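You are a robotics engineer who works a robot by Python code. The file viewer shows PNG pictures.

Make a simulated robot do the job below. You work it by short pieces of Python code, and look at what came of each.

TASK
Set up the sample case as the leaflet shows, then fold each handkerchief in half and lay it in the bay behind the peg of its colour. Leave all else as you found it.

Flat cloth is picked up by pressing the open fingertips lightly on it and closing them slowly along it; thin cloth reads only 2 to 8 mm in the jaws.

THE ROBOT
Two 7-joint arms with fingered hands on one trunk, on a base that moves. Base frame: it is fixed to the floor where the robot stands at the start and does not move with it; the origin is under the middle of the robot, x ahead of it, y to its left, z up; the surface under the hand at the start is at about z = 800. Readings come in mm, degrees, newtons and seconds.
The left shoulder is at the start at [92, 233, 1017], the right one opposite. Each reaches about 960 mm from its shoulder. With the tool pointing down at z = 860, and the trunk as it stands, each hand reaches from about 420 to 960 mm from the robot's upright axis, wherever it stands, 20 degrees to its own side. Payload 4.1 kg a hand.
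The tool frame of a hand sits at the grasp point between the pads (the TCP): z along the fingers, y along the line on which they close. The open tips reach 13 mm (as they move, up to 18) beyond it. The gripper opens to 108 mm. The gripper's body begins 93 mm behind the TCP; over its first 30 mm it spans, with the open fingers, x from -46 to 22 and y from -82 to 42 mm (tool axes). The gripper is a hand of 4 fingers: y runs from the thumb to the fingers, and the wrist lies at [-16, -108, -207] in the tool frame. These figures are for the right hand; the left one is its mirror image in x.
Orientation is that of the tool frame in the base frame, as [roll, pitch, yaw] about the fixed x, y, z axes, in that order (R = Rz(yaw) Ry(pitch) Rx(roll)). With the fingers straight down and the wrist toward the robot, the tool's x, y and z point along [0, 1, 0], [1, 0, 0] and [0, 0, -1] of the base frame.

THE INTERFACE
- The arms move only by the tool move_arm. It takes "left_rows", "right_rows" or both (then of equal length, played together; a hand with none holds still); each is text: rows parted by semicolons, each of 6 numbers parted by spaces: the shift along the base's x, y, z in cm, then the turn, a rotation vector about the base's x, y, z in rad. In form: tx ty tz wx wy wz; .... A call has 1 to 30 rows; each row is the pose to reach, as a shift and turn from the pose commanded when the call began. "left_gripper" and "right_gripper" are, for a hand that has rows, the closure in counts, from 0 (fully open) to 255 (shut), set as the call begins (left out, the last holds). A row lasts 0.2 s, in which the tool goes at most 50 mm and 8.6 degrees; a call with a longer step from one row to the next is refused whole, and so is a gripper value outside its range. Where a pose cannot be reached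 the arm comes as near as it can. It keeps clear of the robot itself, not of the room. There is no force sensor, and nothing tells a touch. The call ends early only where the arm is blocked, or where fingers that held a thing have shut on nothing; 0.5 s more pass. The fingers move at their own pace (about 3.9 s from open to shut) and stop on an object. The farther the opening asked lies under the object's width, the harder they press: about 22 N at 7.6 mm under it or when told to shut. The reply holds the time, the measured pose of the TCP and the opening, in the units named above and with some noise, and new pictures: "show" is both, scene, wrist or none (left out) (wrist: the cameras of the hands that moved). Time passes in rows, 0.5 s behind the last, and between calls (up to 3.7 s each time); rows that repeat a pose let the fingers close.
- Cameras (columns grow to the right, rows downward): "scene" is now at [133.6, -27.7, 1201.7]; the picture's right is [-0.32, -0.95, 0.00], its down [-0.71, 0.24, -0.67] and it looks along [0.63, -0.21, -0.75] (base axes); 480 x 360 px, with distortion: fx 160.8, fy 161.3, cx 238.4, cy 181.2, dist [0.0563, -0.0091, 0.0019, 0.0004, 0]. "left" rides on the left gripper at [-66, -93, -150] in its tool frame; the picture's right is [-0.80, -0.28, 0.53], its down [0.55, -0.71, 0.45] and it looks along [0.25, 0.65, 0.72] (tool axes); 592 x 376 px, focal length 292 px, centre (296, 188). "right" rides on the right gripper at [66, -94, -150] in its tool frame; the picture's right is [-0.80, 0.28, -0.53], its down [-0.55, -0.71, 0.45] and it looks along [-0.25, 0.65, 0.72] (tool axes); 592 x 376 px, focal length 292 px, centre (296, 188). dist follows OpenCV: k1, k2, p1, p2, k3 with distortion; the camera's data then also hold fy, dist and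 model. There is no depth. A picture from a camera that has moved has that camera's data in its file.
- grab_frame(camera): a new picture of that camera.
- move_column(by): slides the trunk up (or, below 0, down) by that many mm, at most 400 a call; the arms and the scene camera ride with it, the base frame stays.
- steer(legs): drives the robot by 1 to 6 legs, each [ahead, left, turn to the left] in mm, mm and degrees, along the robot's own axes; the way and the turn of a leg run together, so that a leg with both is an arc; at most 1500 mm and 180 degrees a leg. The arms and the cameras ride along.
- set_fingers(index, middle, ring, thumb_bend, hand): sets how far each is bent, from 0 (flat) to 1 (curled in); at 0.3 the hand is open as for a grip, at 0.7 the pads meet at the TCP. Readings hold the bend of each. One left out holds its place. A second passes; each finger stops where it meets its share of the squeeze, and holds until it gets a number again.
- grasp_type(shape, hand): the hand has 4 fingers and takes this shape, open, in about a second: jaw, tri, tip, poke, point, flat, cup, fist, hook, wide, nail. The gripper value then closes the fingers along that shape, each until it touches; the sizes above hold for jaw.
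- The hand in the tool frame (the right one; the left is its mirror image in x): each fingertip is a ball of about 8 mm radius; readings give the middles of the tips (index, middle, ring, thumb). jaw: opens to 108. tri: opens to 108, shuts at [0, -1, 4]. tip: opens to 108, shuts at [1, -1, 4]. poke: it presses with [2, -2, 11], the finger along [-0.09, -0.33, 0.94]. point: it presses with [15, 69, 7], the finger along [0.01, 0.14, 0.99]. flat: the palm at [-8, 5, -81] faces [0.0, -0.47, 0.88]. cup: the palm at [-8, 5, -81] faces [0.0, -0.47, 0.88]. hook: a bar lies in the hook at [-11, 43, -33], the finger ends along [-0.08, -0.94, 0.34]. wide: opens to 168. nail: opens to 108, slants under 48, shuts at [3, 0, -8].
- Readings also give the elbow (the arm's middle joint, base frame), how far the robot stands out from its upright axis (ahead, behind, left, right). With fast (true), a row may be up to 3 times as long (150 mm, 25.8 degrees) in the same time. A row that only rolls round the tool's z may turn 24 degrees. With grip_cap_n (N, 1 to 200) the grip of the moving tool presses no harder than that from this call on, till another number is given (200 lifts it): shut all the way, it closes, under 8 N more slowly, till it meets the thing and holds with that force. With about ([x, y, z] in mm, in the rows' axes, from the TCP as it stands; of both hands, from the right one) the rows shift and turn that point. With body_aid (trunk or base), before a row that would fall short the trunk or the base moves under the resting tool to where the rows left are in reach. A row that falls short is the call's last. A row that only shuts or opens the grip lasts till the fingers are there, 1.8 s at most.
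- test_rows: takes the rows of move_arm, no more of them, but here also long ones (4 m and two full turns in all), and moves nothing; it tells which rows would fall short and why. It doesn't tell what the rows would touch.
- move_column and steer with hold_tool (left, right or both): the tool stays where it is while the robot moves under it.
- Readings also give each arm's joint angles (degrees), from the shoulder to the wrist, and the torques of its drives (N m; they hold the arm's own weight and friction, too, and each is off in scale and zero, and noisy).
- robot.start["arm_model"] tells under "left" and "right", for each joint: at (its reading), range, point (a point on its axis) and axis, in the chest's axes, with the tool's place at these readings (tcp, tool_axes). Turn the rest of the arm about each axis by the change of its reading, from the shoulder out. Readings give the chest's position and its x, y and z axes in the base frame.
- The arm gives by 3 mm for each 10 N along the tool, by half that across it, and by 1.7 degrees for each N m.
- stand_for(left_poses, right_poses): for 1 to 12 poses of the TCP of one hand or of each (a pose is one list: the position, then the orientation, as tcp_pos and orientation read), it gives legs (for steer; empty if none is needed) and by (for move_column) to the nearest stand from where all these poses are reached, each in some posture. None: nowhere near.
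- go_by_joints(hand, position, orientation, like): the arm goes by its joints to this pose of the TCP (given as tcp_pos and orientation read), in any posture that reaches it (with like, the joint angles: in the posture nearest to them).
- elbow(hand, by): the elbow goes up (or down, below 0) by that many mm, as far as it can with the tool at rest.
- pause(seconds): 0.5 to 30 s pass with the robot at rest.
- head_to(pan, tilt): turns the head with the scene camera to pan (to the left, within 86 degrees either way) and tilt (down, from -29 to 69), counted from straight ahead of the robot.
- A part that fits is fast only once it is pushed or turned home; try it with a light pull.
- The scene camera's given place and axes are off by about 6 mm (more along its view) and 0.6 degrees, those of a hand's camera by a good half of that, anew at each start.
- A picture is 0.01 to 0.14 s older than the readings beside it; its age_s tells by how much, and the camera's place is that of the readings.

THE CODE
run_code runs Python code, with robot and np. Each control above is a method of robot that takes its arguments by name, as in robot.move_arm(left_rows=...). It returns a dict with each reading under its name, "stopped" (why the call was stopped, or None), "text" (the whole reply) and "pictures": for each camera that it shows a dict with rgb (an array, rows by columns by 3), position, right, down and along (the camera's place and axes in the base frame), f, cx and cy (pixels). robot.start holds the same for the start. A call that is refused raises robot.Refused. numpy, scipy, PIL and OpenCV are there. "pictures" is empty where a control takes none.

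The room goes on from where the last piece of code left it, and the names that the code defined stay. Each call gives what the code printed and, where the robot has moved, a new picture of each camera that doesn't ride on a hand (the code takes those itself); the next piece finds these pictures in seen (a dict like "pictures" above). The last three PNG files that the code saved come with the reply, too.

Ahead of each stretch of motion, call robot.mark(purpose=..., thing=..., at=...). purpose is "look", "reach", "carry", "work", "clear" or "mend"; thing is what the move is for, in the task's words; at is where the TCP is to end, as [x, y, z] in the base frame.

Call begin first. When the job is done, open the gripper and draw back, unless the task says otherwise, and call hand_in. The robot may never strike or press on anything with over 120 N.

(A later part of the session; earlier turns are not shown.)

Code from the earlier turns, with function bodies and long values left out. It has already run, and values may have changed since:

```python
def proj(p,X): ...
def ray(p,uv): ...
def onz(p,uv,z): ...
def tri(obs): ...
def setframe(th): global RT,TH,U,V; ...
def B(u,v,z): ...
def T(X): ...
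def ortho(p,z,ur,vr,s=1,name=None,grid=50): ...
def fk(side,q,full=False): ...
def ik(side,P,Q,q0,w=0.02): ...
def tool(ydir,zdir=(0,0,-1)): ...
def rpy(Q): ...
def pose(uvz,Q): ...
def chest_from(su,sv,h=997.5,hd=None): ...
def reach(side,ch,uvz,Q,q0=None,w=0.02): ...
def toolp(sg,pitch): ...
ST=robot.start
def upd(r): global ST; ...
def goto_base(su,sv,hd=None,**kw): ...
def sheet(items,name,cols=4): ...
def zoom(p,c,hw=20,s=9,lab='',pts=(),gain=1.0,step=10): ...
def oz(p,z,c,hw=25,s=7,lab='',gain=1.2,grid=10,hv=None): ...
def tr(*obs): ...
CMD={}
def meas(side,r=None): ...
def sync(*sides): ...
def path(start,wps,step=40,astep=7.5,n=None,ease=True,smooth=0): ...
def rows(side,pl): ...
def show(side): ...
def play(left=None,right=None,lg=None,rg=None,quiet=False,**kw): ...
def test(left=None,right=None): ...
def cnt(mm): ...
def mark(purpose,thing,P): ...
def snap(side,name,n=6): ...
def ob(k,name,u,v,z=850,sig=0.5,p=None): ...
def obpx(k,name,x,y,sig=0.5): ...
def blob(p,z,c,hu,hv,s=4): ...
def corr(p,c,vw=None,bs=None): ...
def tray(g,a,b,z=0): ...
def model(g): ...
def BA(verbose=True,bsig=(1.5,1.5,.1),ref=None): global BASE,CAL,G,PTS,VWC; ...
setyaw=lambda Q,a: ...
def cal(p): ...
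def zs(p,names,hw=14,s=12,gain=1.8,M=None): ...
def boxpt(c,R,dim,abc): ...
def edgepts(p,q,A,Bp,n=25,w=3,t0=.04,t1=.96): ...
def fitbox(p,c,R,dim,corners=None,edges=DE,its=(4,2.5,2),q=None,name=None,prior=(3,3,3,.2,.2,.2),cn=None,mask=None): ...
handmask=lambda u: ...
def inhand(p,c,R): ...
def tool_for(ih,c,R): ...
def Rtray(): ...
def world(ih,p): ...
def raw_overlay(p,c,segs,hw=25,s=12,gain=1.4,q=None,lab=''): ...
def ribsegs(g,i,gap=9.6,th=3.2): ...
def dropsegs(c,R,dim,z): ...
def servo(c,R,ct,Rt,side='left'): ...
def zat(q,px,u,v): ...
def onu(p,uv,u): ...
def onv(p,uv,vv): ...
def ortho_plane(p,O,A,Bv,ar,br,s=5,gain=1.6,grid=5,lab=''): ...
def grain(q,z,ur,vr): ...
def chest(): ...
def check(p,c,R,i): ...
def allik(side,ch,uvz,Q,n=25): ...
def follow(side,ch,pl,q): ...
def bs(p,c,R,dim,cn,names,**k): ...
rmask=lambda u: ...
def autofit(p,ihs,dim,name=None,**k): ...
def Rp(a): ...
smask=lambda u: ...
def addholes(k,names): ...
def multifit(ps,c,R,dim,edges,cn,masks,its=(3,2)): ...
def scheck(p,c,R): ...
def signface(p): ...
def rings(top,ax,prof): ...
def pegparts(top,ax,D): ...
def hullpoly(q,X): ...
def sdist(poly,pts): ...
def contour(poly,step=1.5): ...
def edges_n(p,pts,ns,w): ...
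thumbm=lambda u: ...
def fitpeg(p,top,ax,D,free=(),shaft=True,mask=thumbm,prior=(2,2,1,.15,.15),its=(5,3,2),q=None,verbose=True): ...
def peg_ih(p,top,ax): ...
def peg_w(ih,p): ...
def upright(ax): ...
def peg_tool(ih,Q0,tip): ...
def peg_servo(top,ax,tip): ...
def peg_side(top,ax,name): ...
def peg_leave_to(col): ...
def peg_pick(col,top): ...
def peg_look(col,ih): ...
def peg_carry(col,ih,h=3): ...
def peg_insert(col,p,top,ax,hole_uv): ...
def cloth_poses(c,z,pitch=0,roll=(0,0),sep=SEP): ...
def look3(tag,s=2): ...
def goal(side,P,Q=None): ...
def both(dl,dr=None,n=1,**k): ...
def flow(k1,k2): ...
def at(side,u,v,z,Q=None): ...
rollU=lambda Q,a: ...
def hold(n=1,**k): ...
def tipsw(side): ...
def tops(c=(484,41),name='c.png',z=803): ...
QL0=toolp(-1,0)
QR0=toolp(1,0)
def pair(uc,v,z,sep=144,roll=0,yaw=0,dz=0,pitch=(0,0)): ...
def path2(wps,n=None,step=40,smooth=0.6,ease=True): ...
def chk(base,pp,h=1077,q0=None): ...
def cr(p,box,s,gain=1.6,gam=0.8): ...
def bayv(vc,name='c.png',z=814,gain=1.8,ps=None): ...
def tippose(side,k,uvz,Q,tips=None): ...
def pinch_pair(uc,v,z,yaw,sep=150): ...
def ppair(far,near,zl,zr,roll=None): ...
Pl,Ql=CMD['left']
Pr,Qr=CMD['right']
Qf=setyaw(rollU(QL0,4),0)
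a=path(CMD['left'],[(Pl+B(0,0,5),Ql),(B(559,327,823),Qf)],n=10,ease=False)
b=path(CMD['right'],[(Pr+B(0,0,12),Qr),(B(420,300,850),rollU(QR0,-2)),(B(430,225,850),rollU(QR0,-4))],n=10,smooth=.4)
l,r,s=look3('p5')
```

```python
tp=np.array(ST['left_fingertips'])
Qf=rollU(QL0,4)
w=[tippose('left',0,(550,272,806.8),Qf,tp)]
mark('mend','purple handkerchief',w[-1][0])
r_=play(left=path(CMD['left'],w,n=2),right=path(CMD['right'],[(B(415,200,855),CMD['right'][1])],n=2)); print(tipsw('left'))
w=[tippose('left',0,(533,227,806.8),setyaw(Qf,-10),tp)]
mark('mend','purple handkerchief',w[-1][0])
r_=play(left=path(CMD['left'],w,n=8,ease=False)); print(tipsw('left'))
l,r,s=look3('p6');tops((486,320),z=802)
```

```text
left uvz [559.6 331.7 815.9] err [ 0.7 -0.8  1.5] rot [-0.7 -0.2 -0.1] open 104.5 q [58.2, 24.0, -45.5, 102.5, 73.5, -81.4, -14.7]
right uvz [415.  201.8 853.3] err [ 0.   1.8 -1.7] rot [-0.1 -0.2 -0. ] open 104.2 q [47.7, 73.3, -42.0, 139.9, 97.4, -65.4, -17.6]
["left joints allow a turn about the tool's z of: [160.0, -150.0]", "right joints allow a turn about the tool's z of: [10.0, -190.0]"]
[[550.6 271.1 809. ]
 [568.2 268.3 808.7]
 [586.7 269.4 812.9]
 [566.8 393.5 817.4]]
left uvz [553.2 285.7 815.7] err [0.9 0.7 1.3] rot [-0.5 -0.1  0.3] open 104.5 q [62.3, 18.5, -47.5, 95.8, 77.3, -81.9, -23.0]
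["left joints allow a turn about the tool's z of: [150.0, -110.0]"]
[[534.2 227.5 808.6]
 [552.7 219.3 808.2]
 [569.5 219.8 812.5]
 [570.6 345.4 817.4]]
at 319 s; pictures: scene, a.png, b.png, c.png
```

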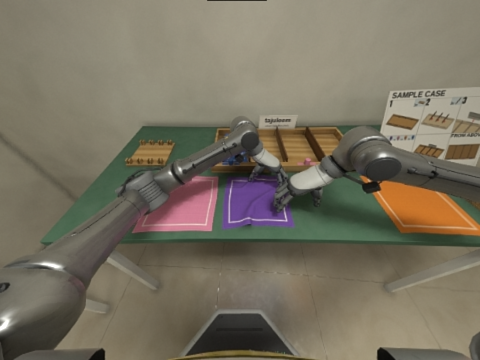

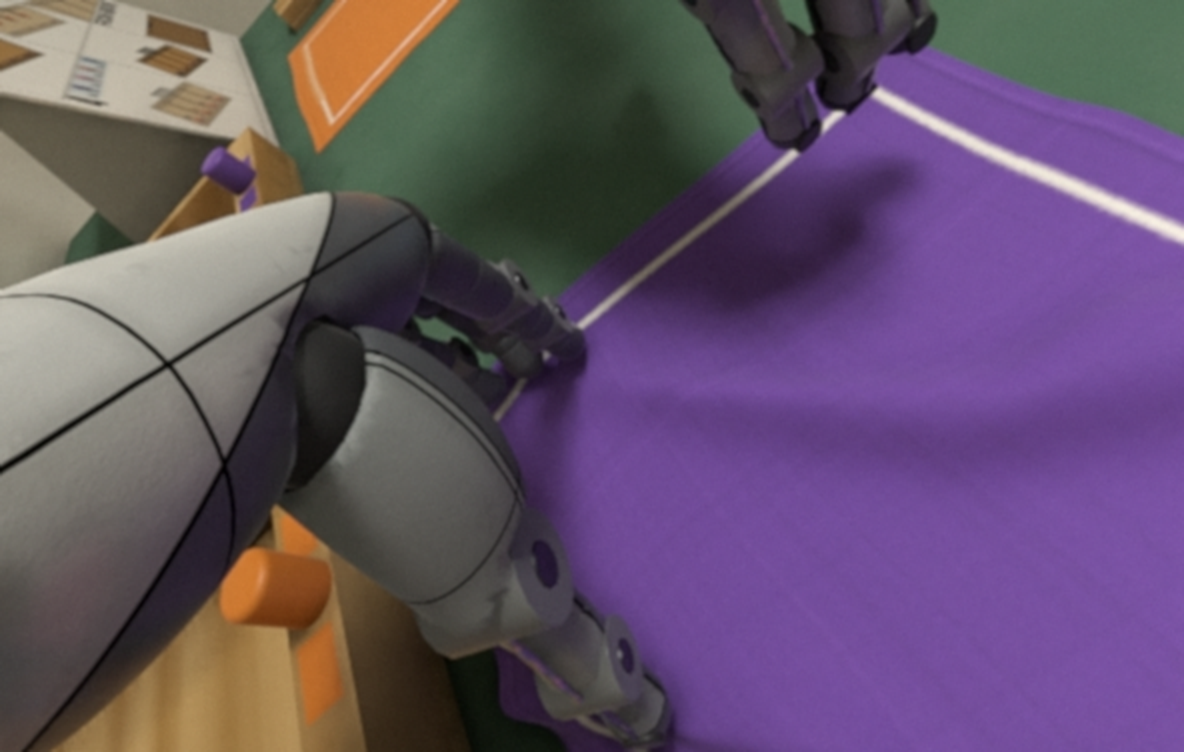

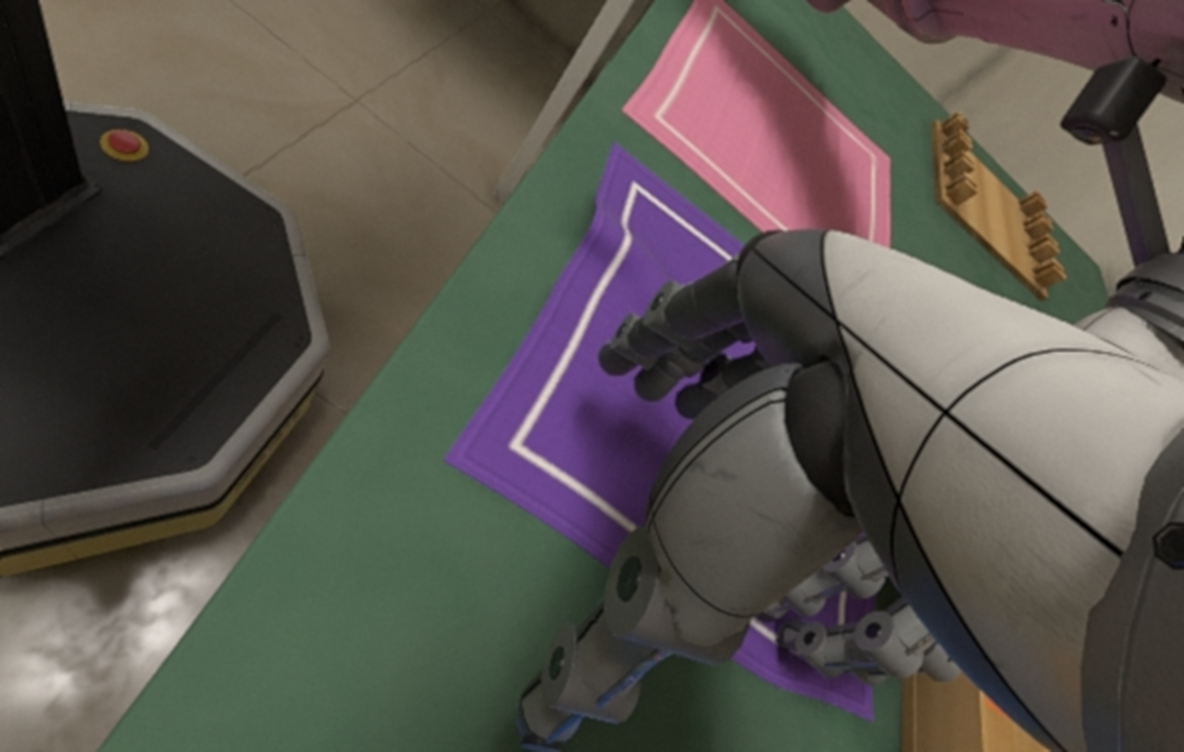

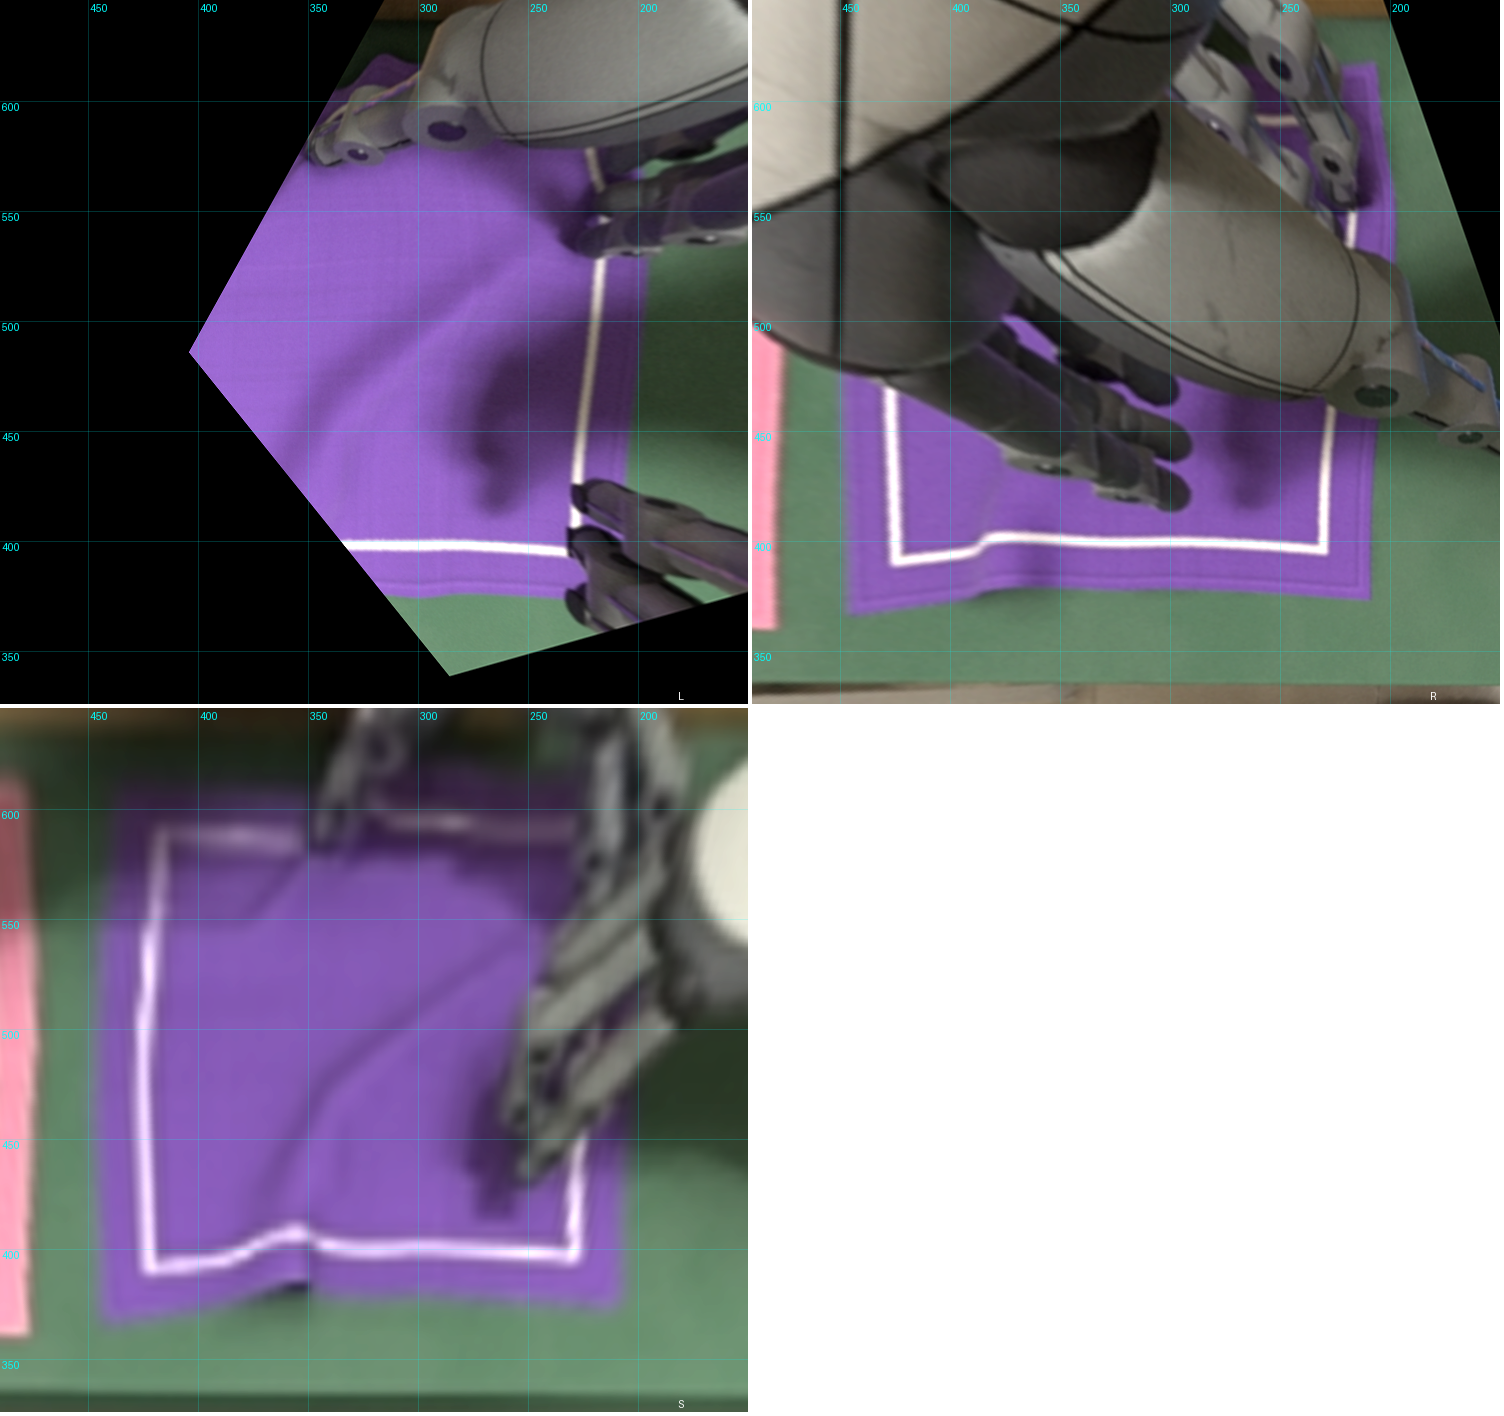

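```python
Qf2=setyaw(rollU(QL0,20),-10)
w=[tippose('left',0,(533,227,806.8),Qf2,tp)]
mark('mend','purple handkerchief',w[-1][0])
r_=play(left=path(CMD['left'],w,n=4)); print(tipsw('left'))
l,r,s=look3('p7');cr(s,(205,150,305,240),10,gain=1.3).save('c.png')
```

```text
left uvz [552.2 278.7 833.1] err [ 0.7 -2.   2.3] rot [-1.3 -0.1 -0. ] open 104.5 q [71.3, 14.6, -53.4, 91.1, 75.9, -90.9, -17.4]
["left joints allow a turn about the tool's z of: [70.0, -80.0]"]
[[533.7 224.5 810.3]
 [551.9 218.7 809.1]
 [568.8 215.7 813.7]
 [569.4 335.8 851. ]]
at 320 s; pictures: scene, a.png, b.png, c.png
```

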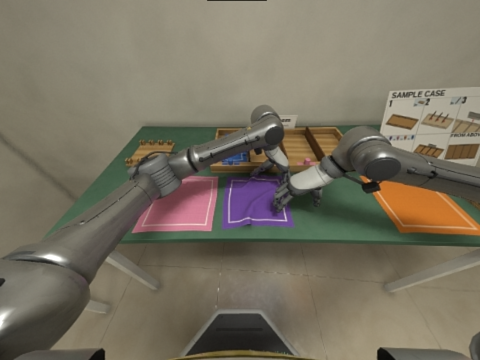

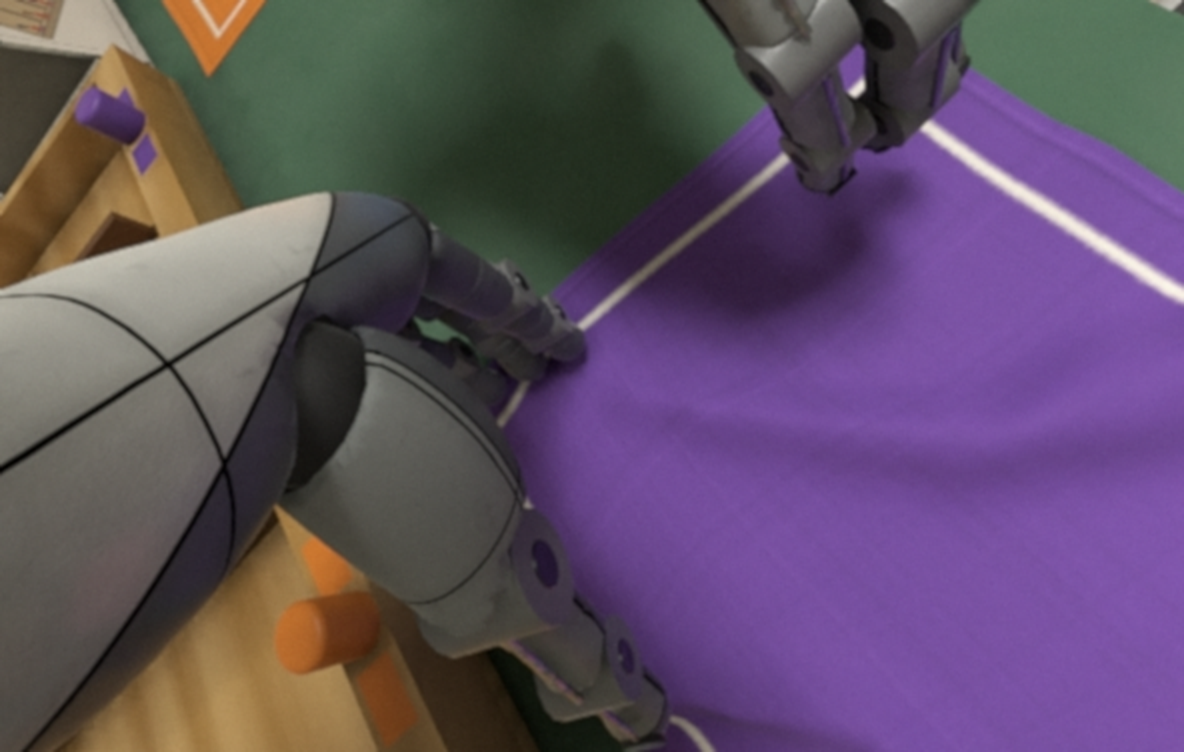

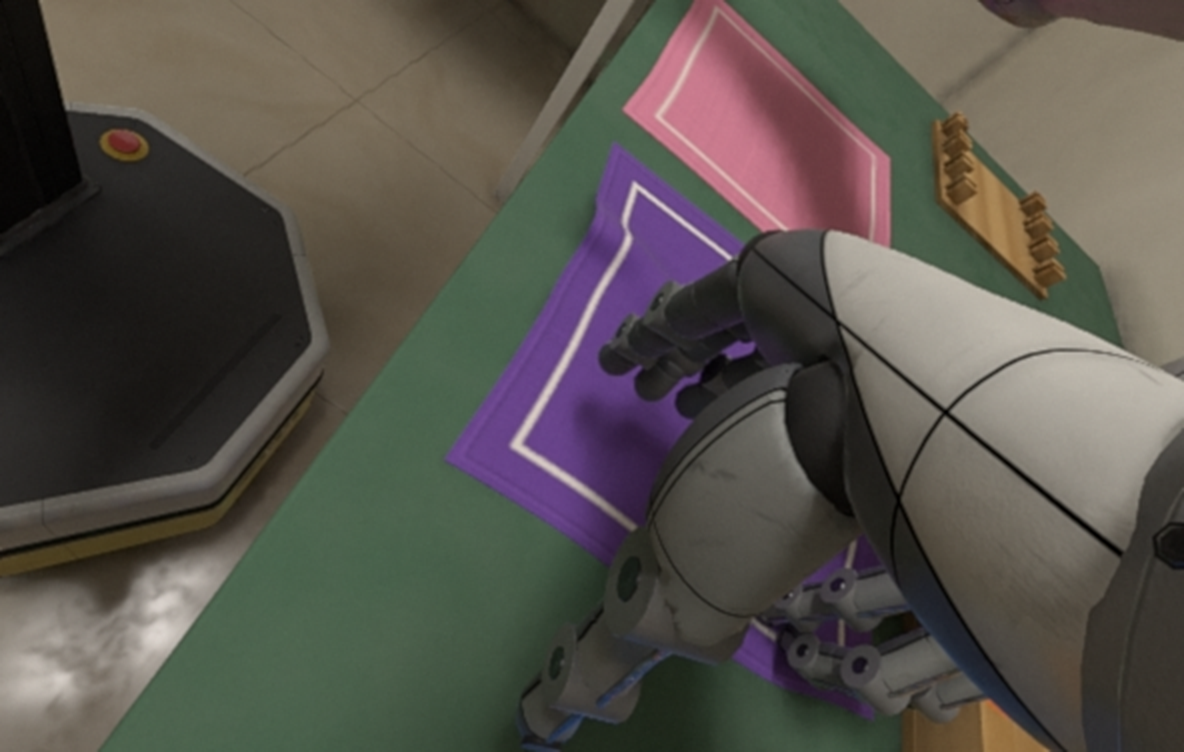

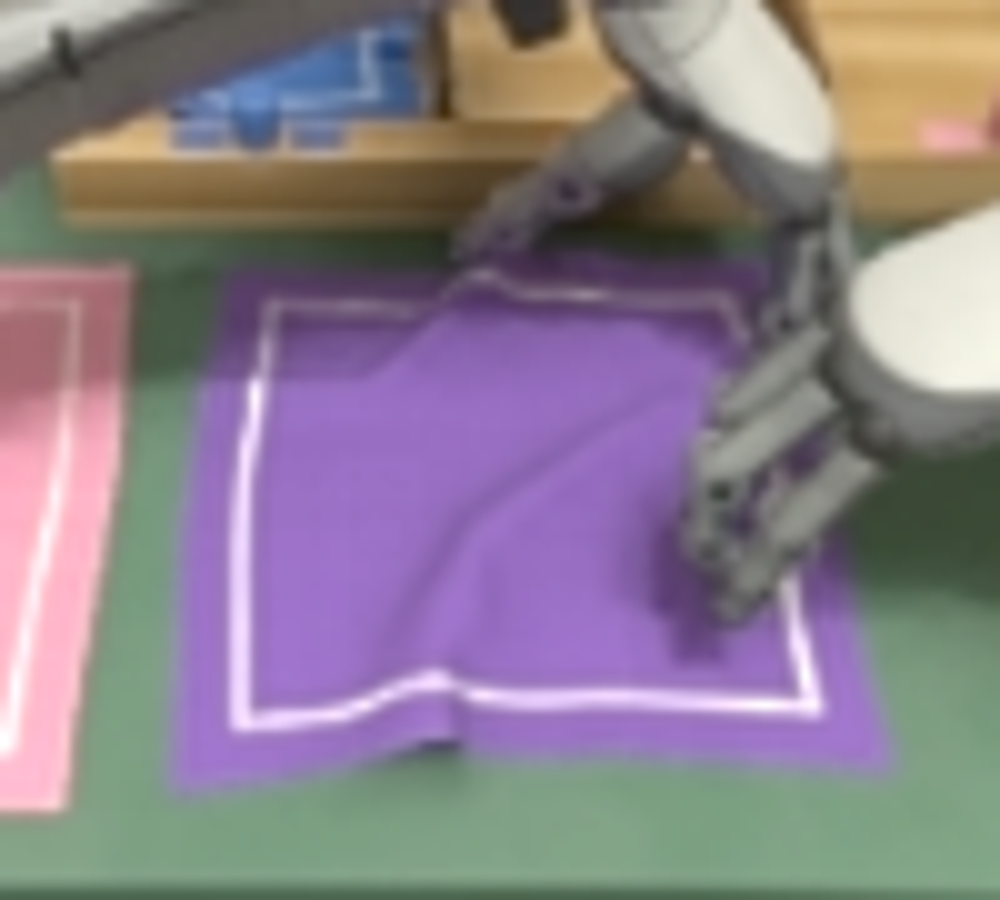

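```python
TPL=np.array([[-8.8,61,4.0],[9.6,61.5,4.0],[27.5,62,0],[7,-61.5,2]]);TPR=TPL*np.array([-1,1,1])
def pushers(uc,vc,half,z,yaw=0,roll=4):
    d=np.array([np.cos(np.radians(yaw)),np.sin(np.radians(yaw))]); n=np.array([-d[1],d[0]])
    c=np.array([uc,vc])-9*d; h=half if np.ndim(half) else (half,half); zz=z if np.ndim(z) else (z,z)
    return (tippose('left',0,(*(c+h[0]*n),zz[0]),setyaw(rollU(QL0,roll),yaw),TPL),tippose('right',0,(*(c-h[1]*n),zz[1]),setyaw(rollU(QR0,-roll),yaw),TPR))
g=pushers(493,323,60,806.8); h=pushers(493,323,60,825)
P,Q=CMD['left']
a=path(CMD['left'],[(P+B(-3,8,22),setyaw(rollU(QL0,17),-9)),(B(505,420,850),rollU(QL0,5)),h[0],g[0]],n=11,smooth=.3)
b=[CMD['right']]*3+path(CMD['right'],[(B(480,202,845),h[1][1]),h[1],g[1]],n=8,smooth=.3)
e=pushers(493,323,30,806.8)
a2=path(a[-1],[e[0]],n=6,ease=False);b2=path(b[-1],[e[1]],n=6,ease=False)
test(a+a2,b+b2)
```

```text
every row is in reach
left fingertips at the last pose, as now bent (base frame): [[578.0, 156.0, 806.0], [595.0, 147.0, 806.0], [612.0, 142.0, 810.0], [637.0, 264.0, 816.0]]
right fingertips at the last pose, as now bent (base frame): [[557.0, 101.0, 805.0], [575.0, 94.0, 805.0], [592.0, 89.0, 809.0], [529.0, -18.0, 816.0]]
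at 320 s; pictures: scene
```

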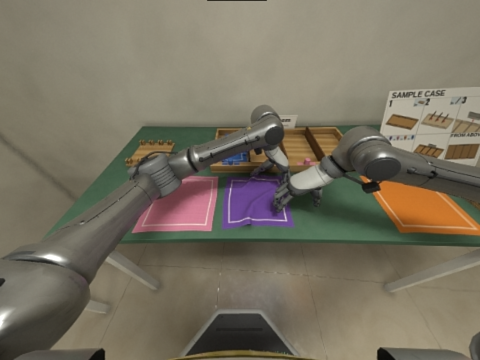

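```python
mark('reach','purple handkerchief',g[0][0])
r_=play(left=a,right=b);print(tipsw('left'),tipsw('right'))
mark('work','purple handkerchief',e[0][0])
r_=play(left=a2,right=b2);print(tipsw('left'),tipsw('right'))
l,r,s=look3('p8');tops((486,320),z=802)
```

```text
left uvz [493.4 443.7 816.5] err [0.6 0.1 1.5] rot [-0.3 -0.3  0.2] open 103.8 q [47.5, 39.0, -39.7, 123.1, 77.6, -83.8, -12.1]
right uvz [493.  204.6 816.6] err [0.2 2.1 1.6] rot [ 0.4 -0.4 -0.1] open 103.5 q [49.4, 64.7, -46.0, 124.6, 95.3, -67.5, -26.7]
["left joints allow a turn about the tool's z of: [180.0, -150.0]", "right joints allow a turn about the tool's z of: [160.0, -170.0]"]
[[484.7 383.1 809.1]
 [503.5 383.6 809.3]
 [520.8 381.6 813.1]
 [500.2 505.5 818.4]] [[484.7 266.3 808.5]
 [502.9 264.6 809.1]
 [520.9 265.7 813.6]
 [499.7 143.5 818.7]]
left uvz [493.  414.  816.6] err [0.2 0.4 1.6] rot [-0.4 -0.3  0.2] open 104.5 q [49.4, 35.6, -42.0, 121.8, 75.4, -83.7, -9.7]
right uvz [494.1 233.4 816.2] err [1.3 0.9 1.2] rot [ 0.6 -0.5 -0.2] open 104.2 q [51.0, 61.2, -47.5, 125.0, 92.1, -67.7, -22.5]
["left joints allow a turn about the tool's z of: [180.0, -150.0]", "right joints allow a turn about the tool's z of: [160.0, -180.0]"]
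[[484.3 353.4 809.3]
 [503.6 350.9 808.5]
 [520.4 351.9 813.3]
 [499.9 475.8 818.4]] [[485.9 295.1 808.4]
 [504.6 299.  808.6]
 [522.  294.5 813.5]
 [500.7 172.2 818.1]]
at 325 s; pictures: scene, a.png, b.png, c.png
```

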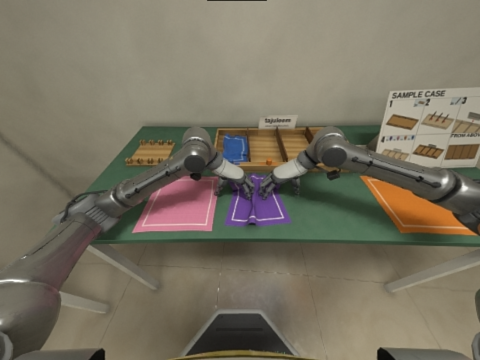

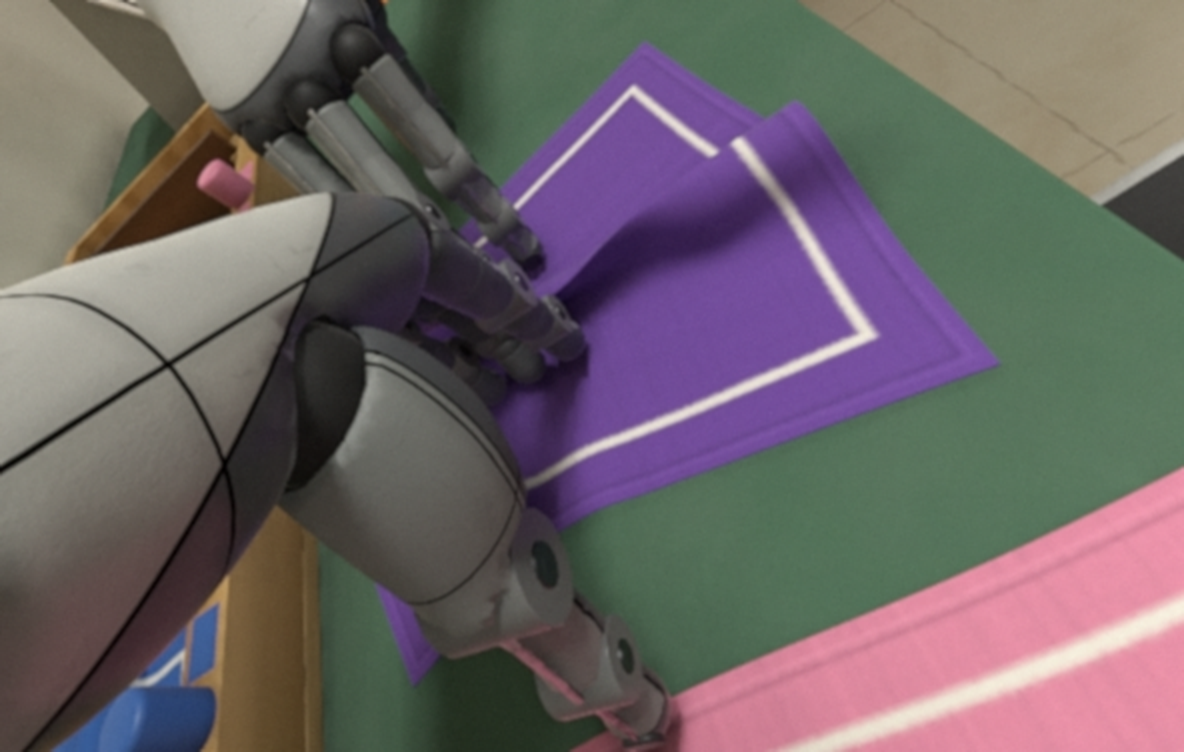

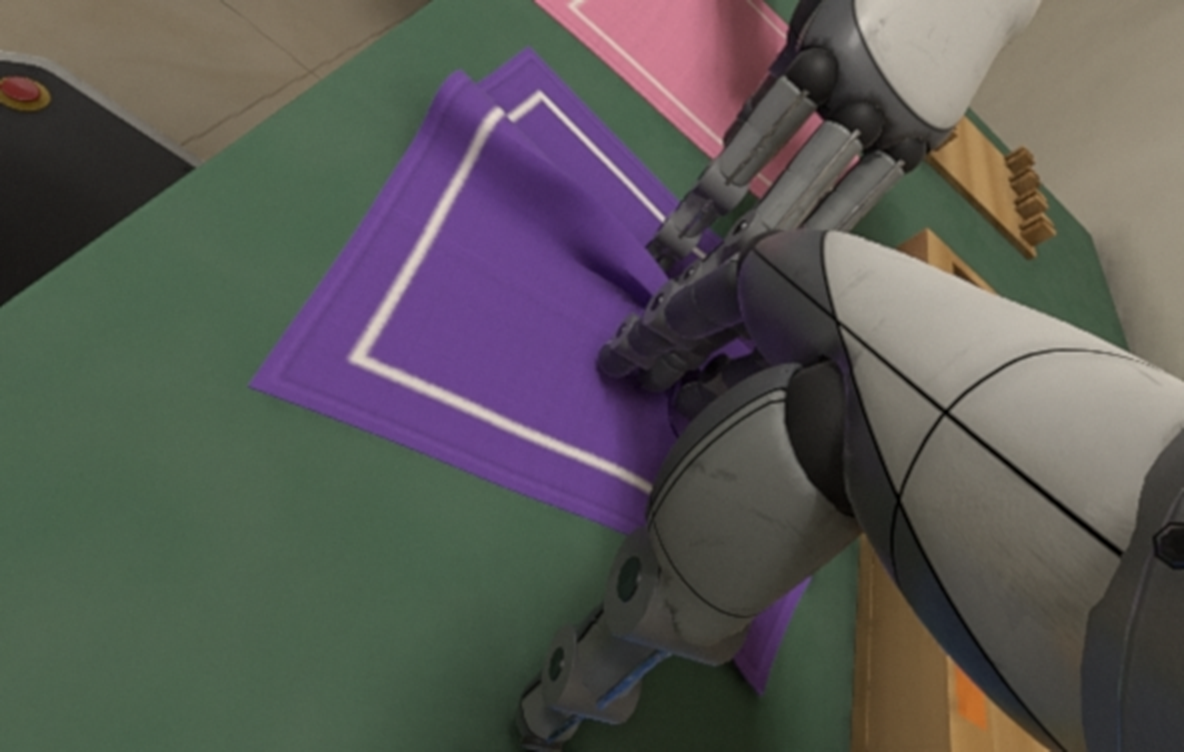

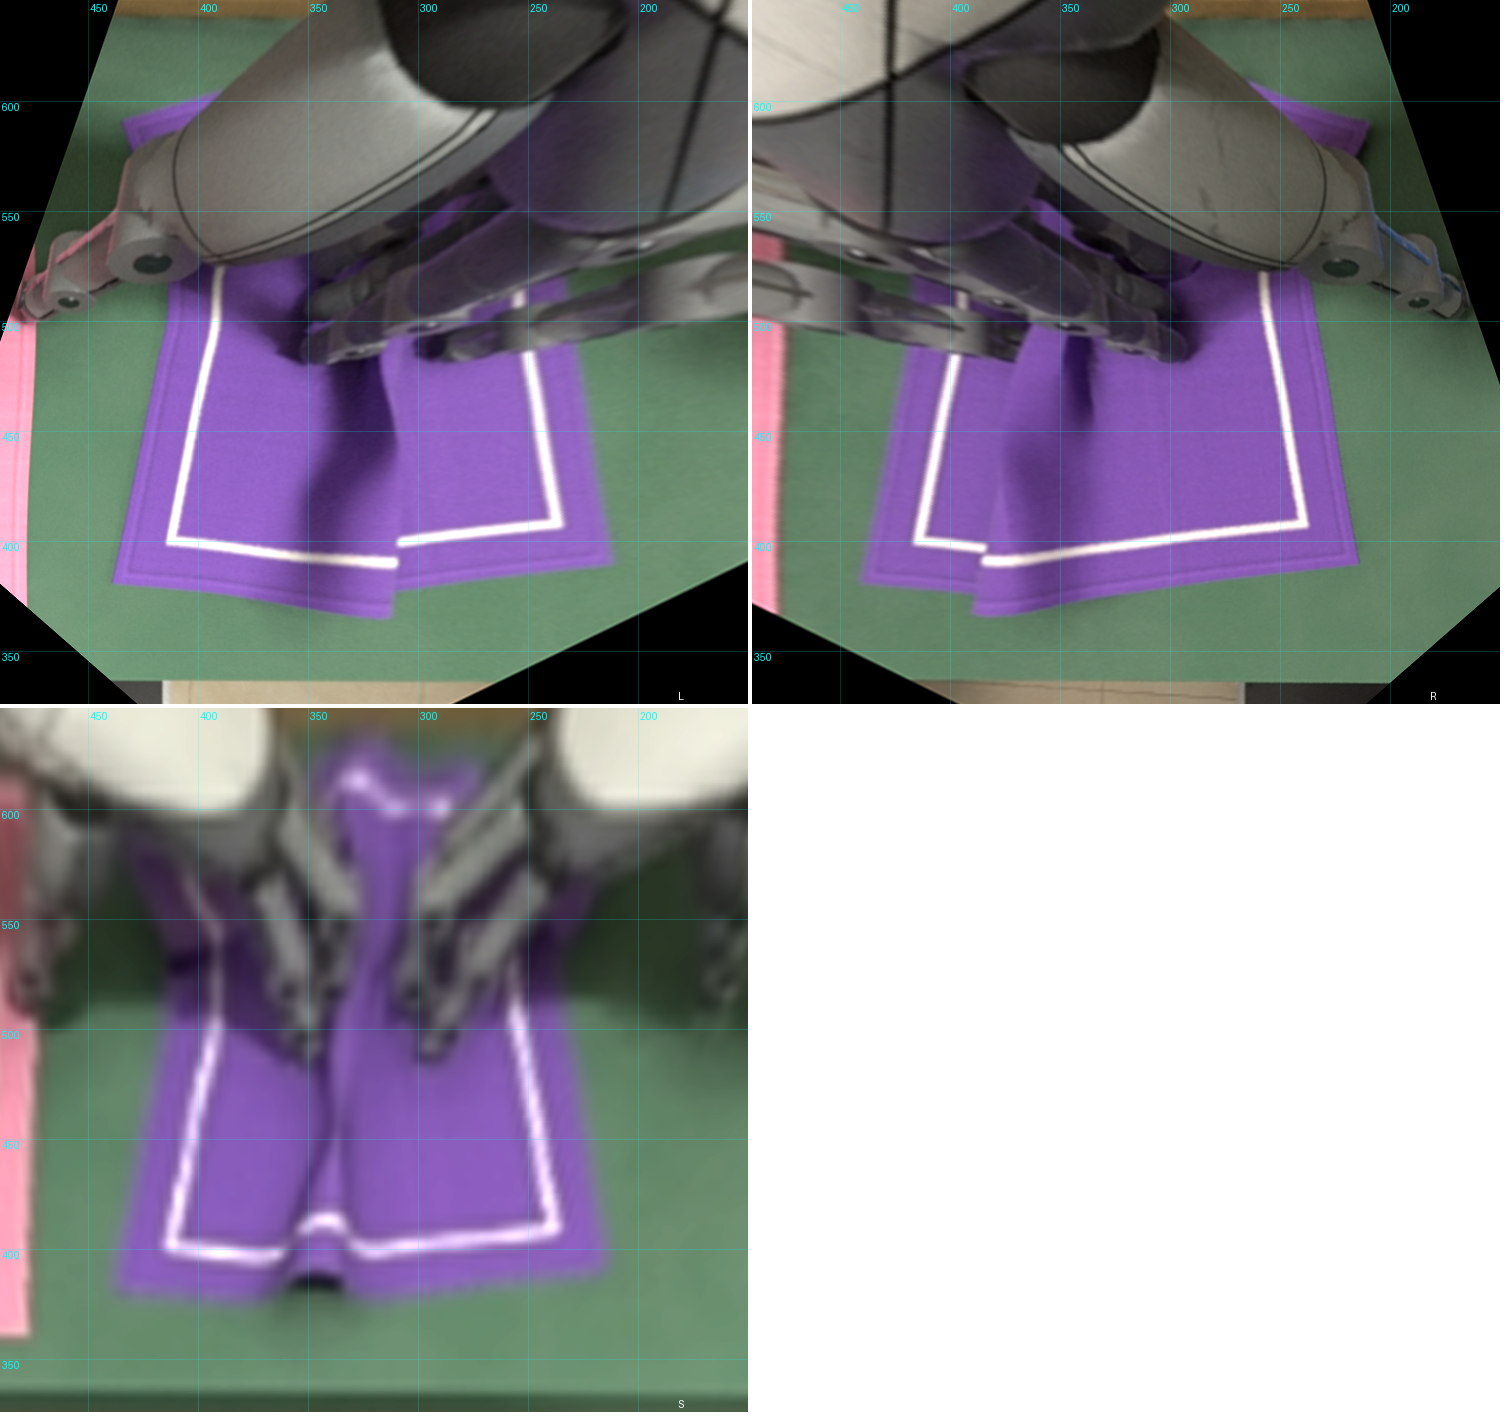

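```python
Pl,Ql=CMD['left'];Pr,Qr=CMD['right']
gr=tippose('right',0,(416,272,818),Qr,TPR)
a=path(CMD['left'],[(Pl+B(3,6,22),Ql),(Pl+B(35,0,52),rollU(QL0,2)),(B(560,323,868),QL0)],n=8,smooth=.4)
b=path(CMD['right'],[(Pr+B(-2,-5,12),Qr),gr],n=8,smooth=.3)
test(a,b)
mark('reach','purple handkerchief',a[-1][0])
r_=play(left=a,right=b,lg=cnt(64))
l,r,s=look3('p9');tops((486,320),z=802)
```

```text
every row is in reach
left fingertips at the last pose, as now bent (base frame): [[609.0, 47.0, 863.0], [625.0, 37.0, 863.0], [642.0, 33.0, 867.0], [667.0, 155.0, 865.0]]
right fingertips at the last pose, as now bent (base frame): [[486.0, 106.0, 816.0], [506.0, 105.0, 817.0], [521.0, 94.0, 820.0], [458.0, -13.0, 827.0]]
left uvz [560.8 322.7 867.8] err [ 0.8 -0.3 -0.2] rot [ 0.1  0.1 -0.2] open 64.2 q [61.4, 24.4, -41.9, 103.4, 77.5, -82.4, -12.8]
right uvz [424.7 212.6 825.2] err [-0.1  1.2 -1. ] rot [-0.1 -0.2 -0. ] open 103.8 q [46.0, 69.4, -44.8, 138.0, 91.9, -65.4, -17.4]
["left joints allow a turn about the tool's z of: [160.0, -170.0]", "right joints allow a turn about the tool's z of: [20.0, -190.0]"]
at 327 s; pictures: scene, a.png, b.png, c.png
```

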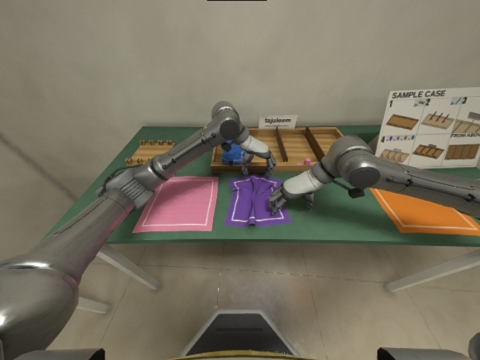

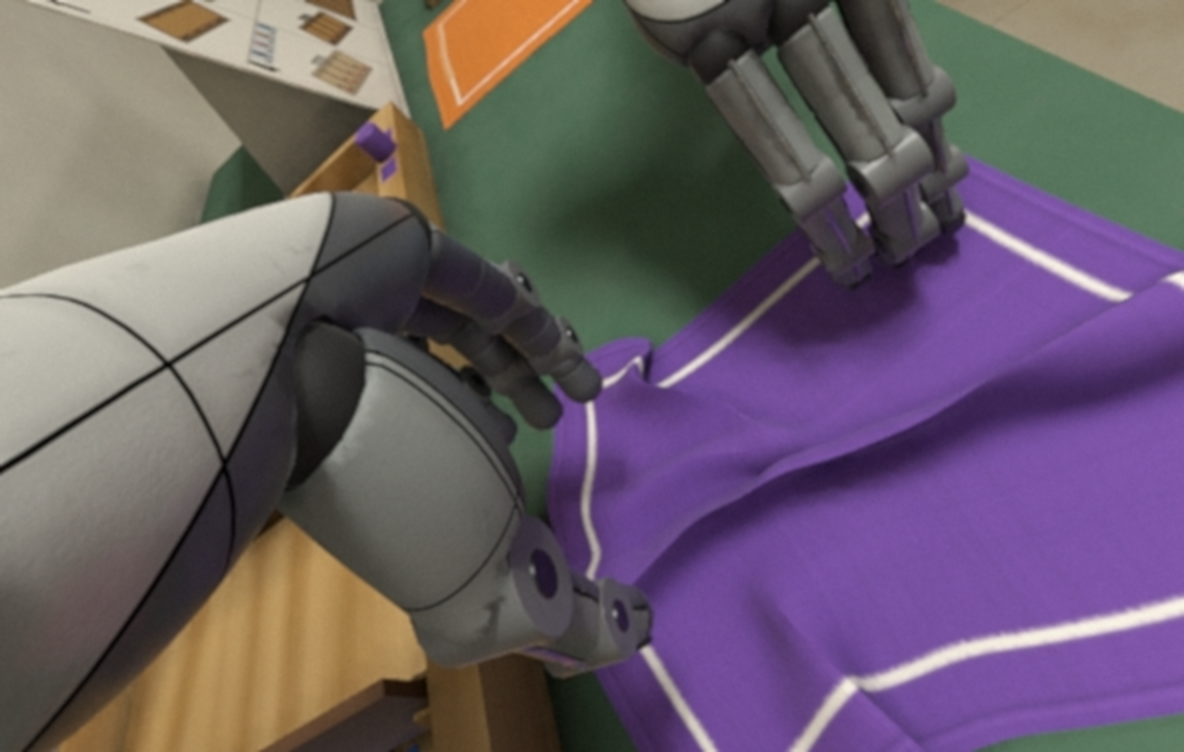

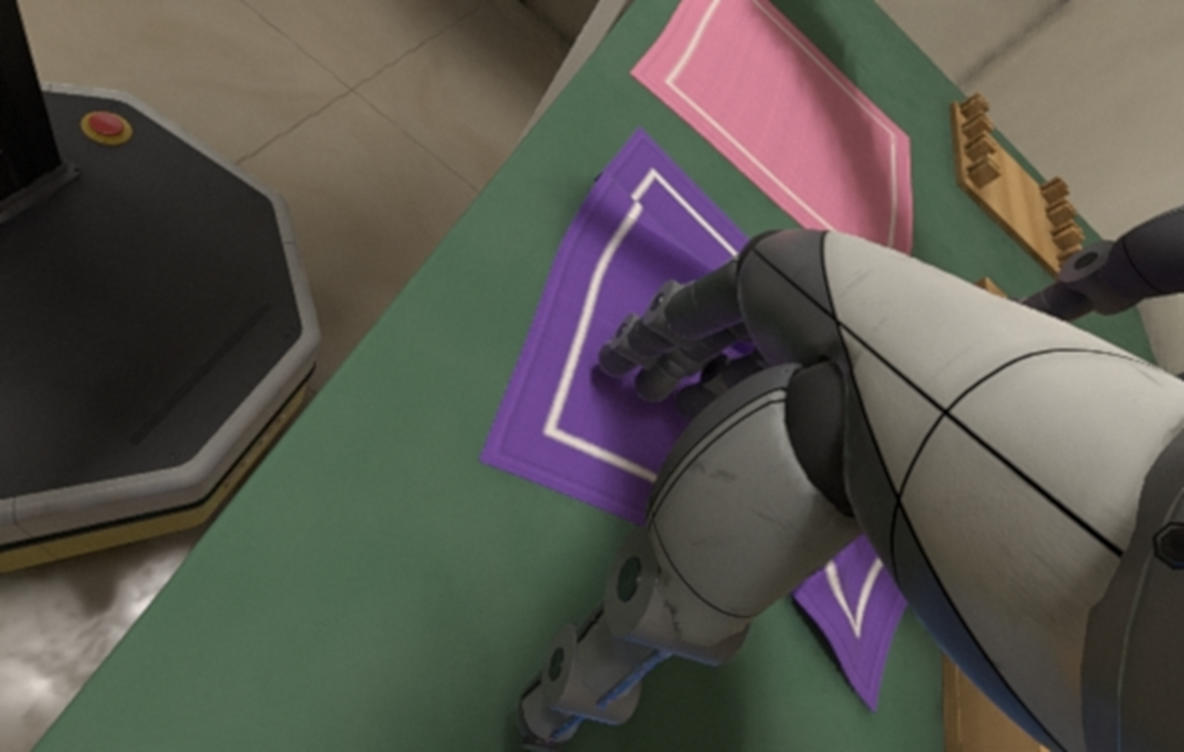

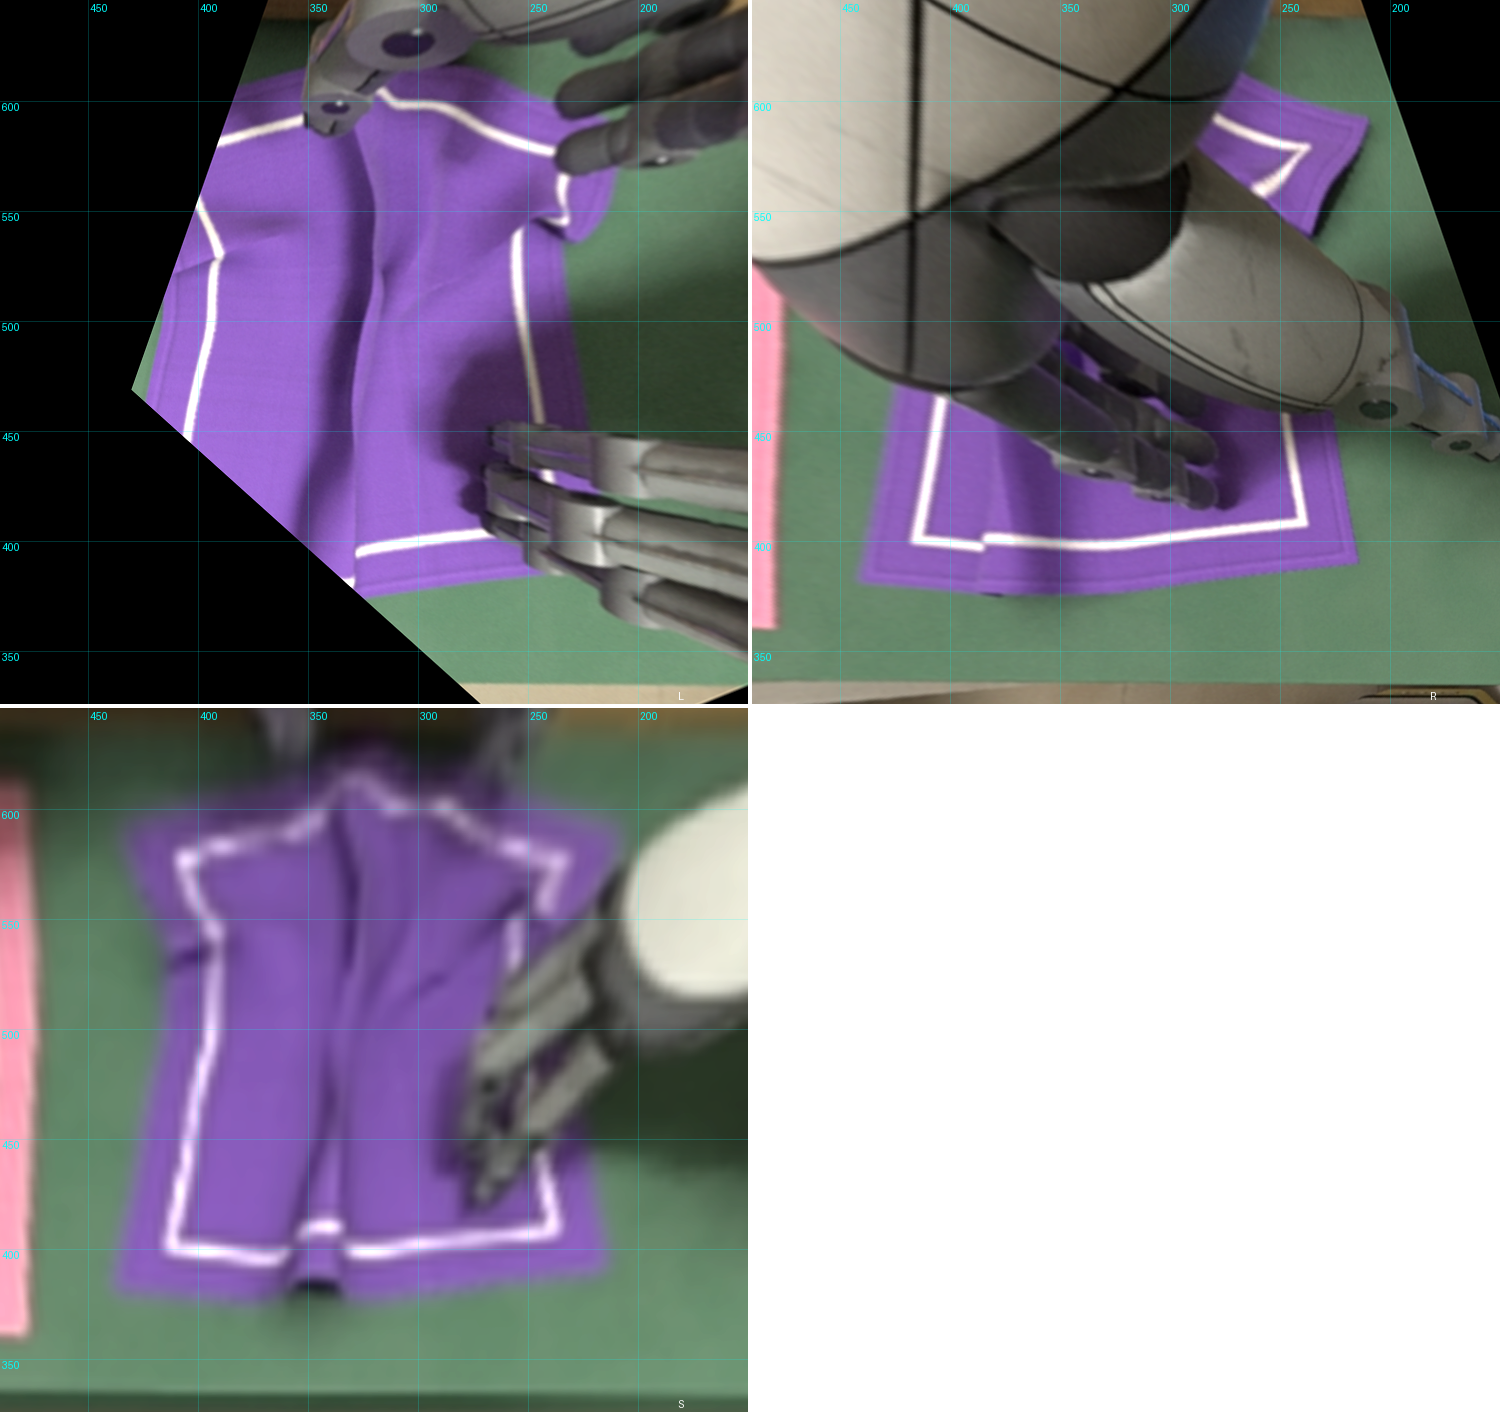

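```python
Qr=CMD['right'][1]
g1=tippose('right',0,(418,272,806.8),Qr,TPR);g2=tippose('right',0,(416,298,806.8),Qr,TPR)
b=path(CMD['right'],[g1],n=2)+path(g1,[g2],n=5,ease=False)
gl=(B(563,321,830),setyaw(QL0,-4))
a=path(CMD['left'],[gl],n=7)
mark('work','purple handkerchief',g2[0])
r_=play(left=a,right=b,lg=cnt(72));print(tipsw('left'),tipsw('right'))
l,r,s=look3('p10');tops((486,320),z=802)
```

```text
left uvz [562.8 321.1 829.1] err [-0.2  0.1 -0.9] rot [ 0.1 -0.   0.1] open 72.5 q [59.2, 23.5, -43.9, 100.5, 77.5, -80.4, -19.5]
right uvz [425.8 238.2 816.7] err [1.  0.8 1.7] rot [ 0.6 -0.5 -0.2] open 103.8 q [46.6, 65.3, -46.9, 138.0, 87.4, -65.5, -13.9]
["left joints allow a turn about the tool's z of: [160.0, -100.0]", "right joints allow a turn about the tool's z of: [20.0, -200.0]"]
[[550.7 279.4 824.3]
 [568.7 277.8 825. ]
 [586.7 275.4 828.9]
 [571.1 364.9 826.9]] [[417.6 300.  808.9]
 [436.2 301.4 808.2]
 [453.8 299.4 814. ]
 [432.4 177.1 818.6]]
at 329 s; pictures: scene, a.png, b.png, c.png
```

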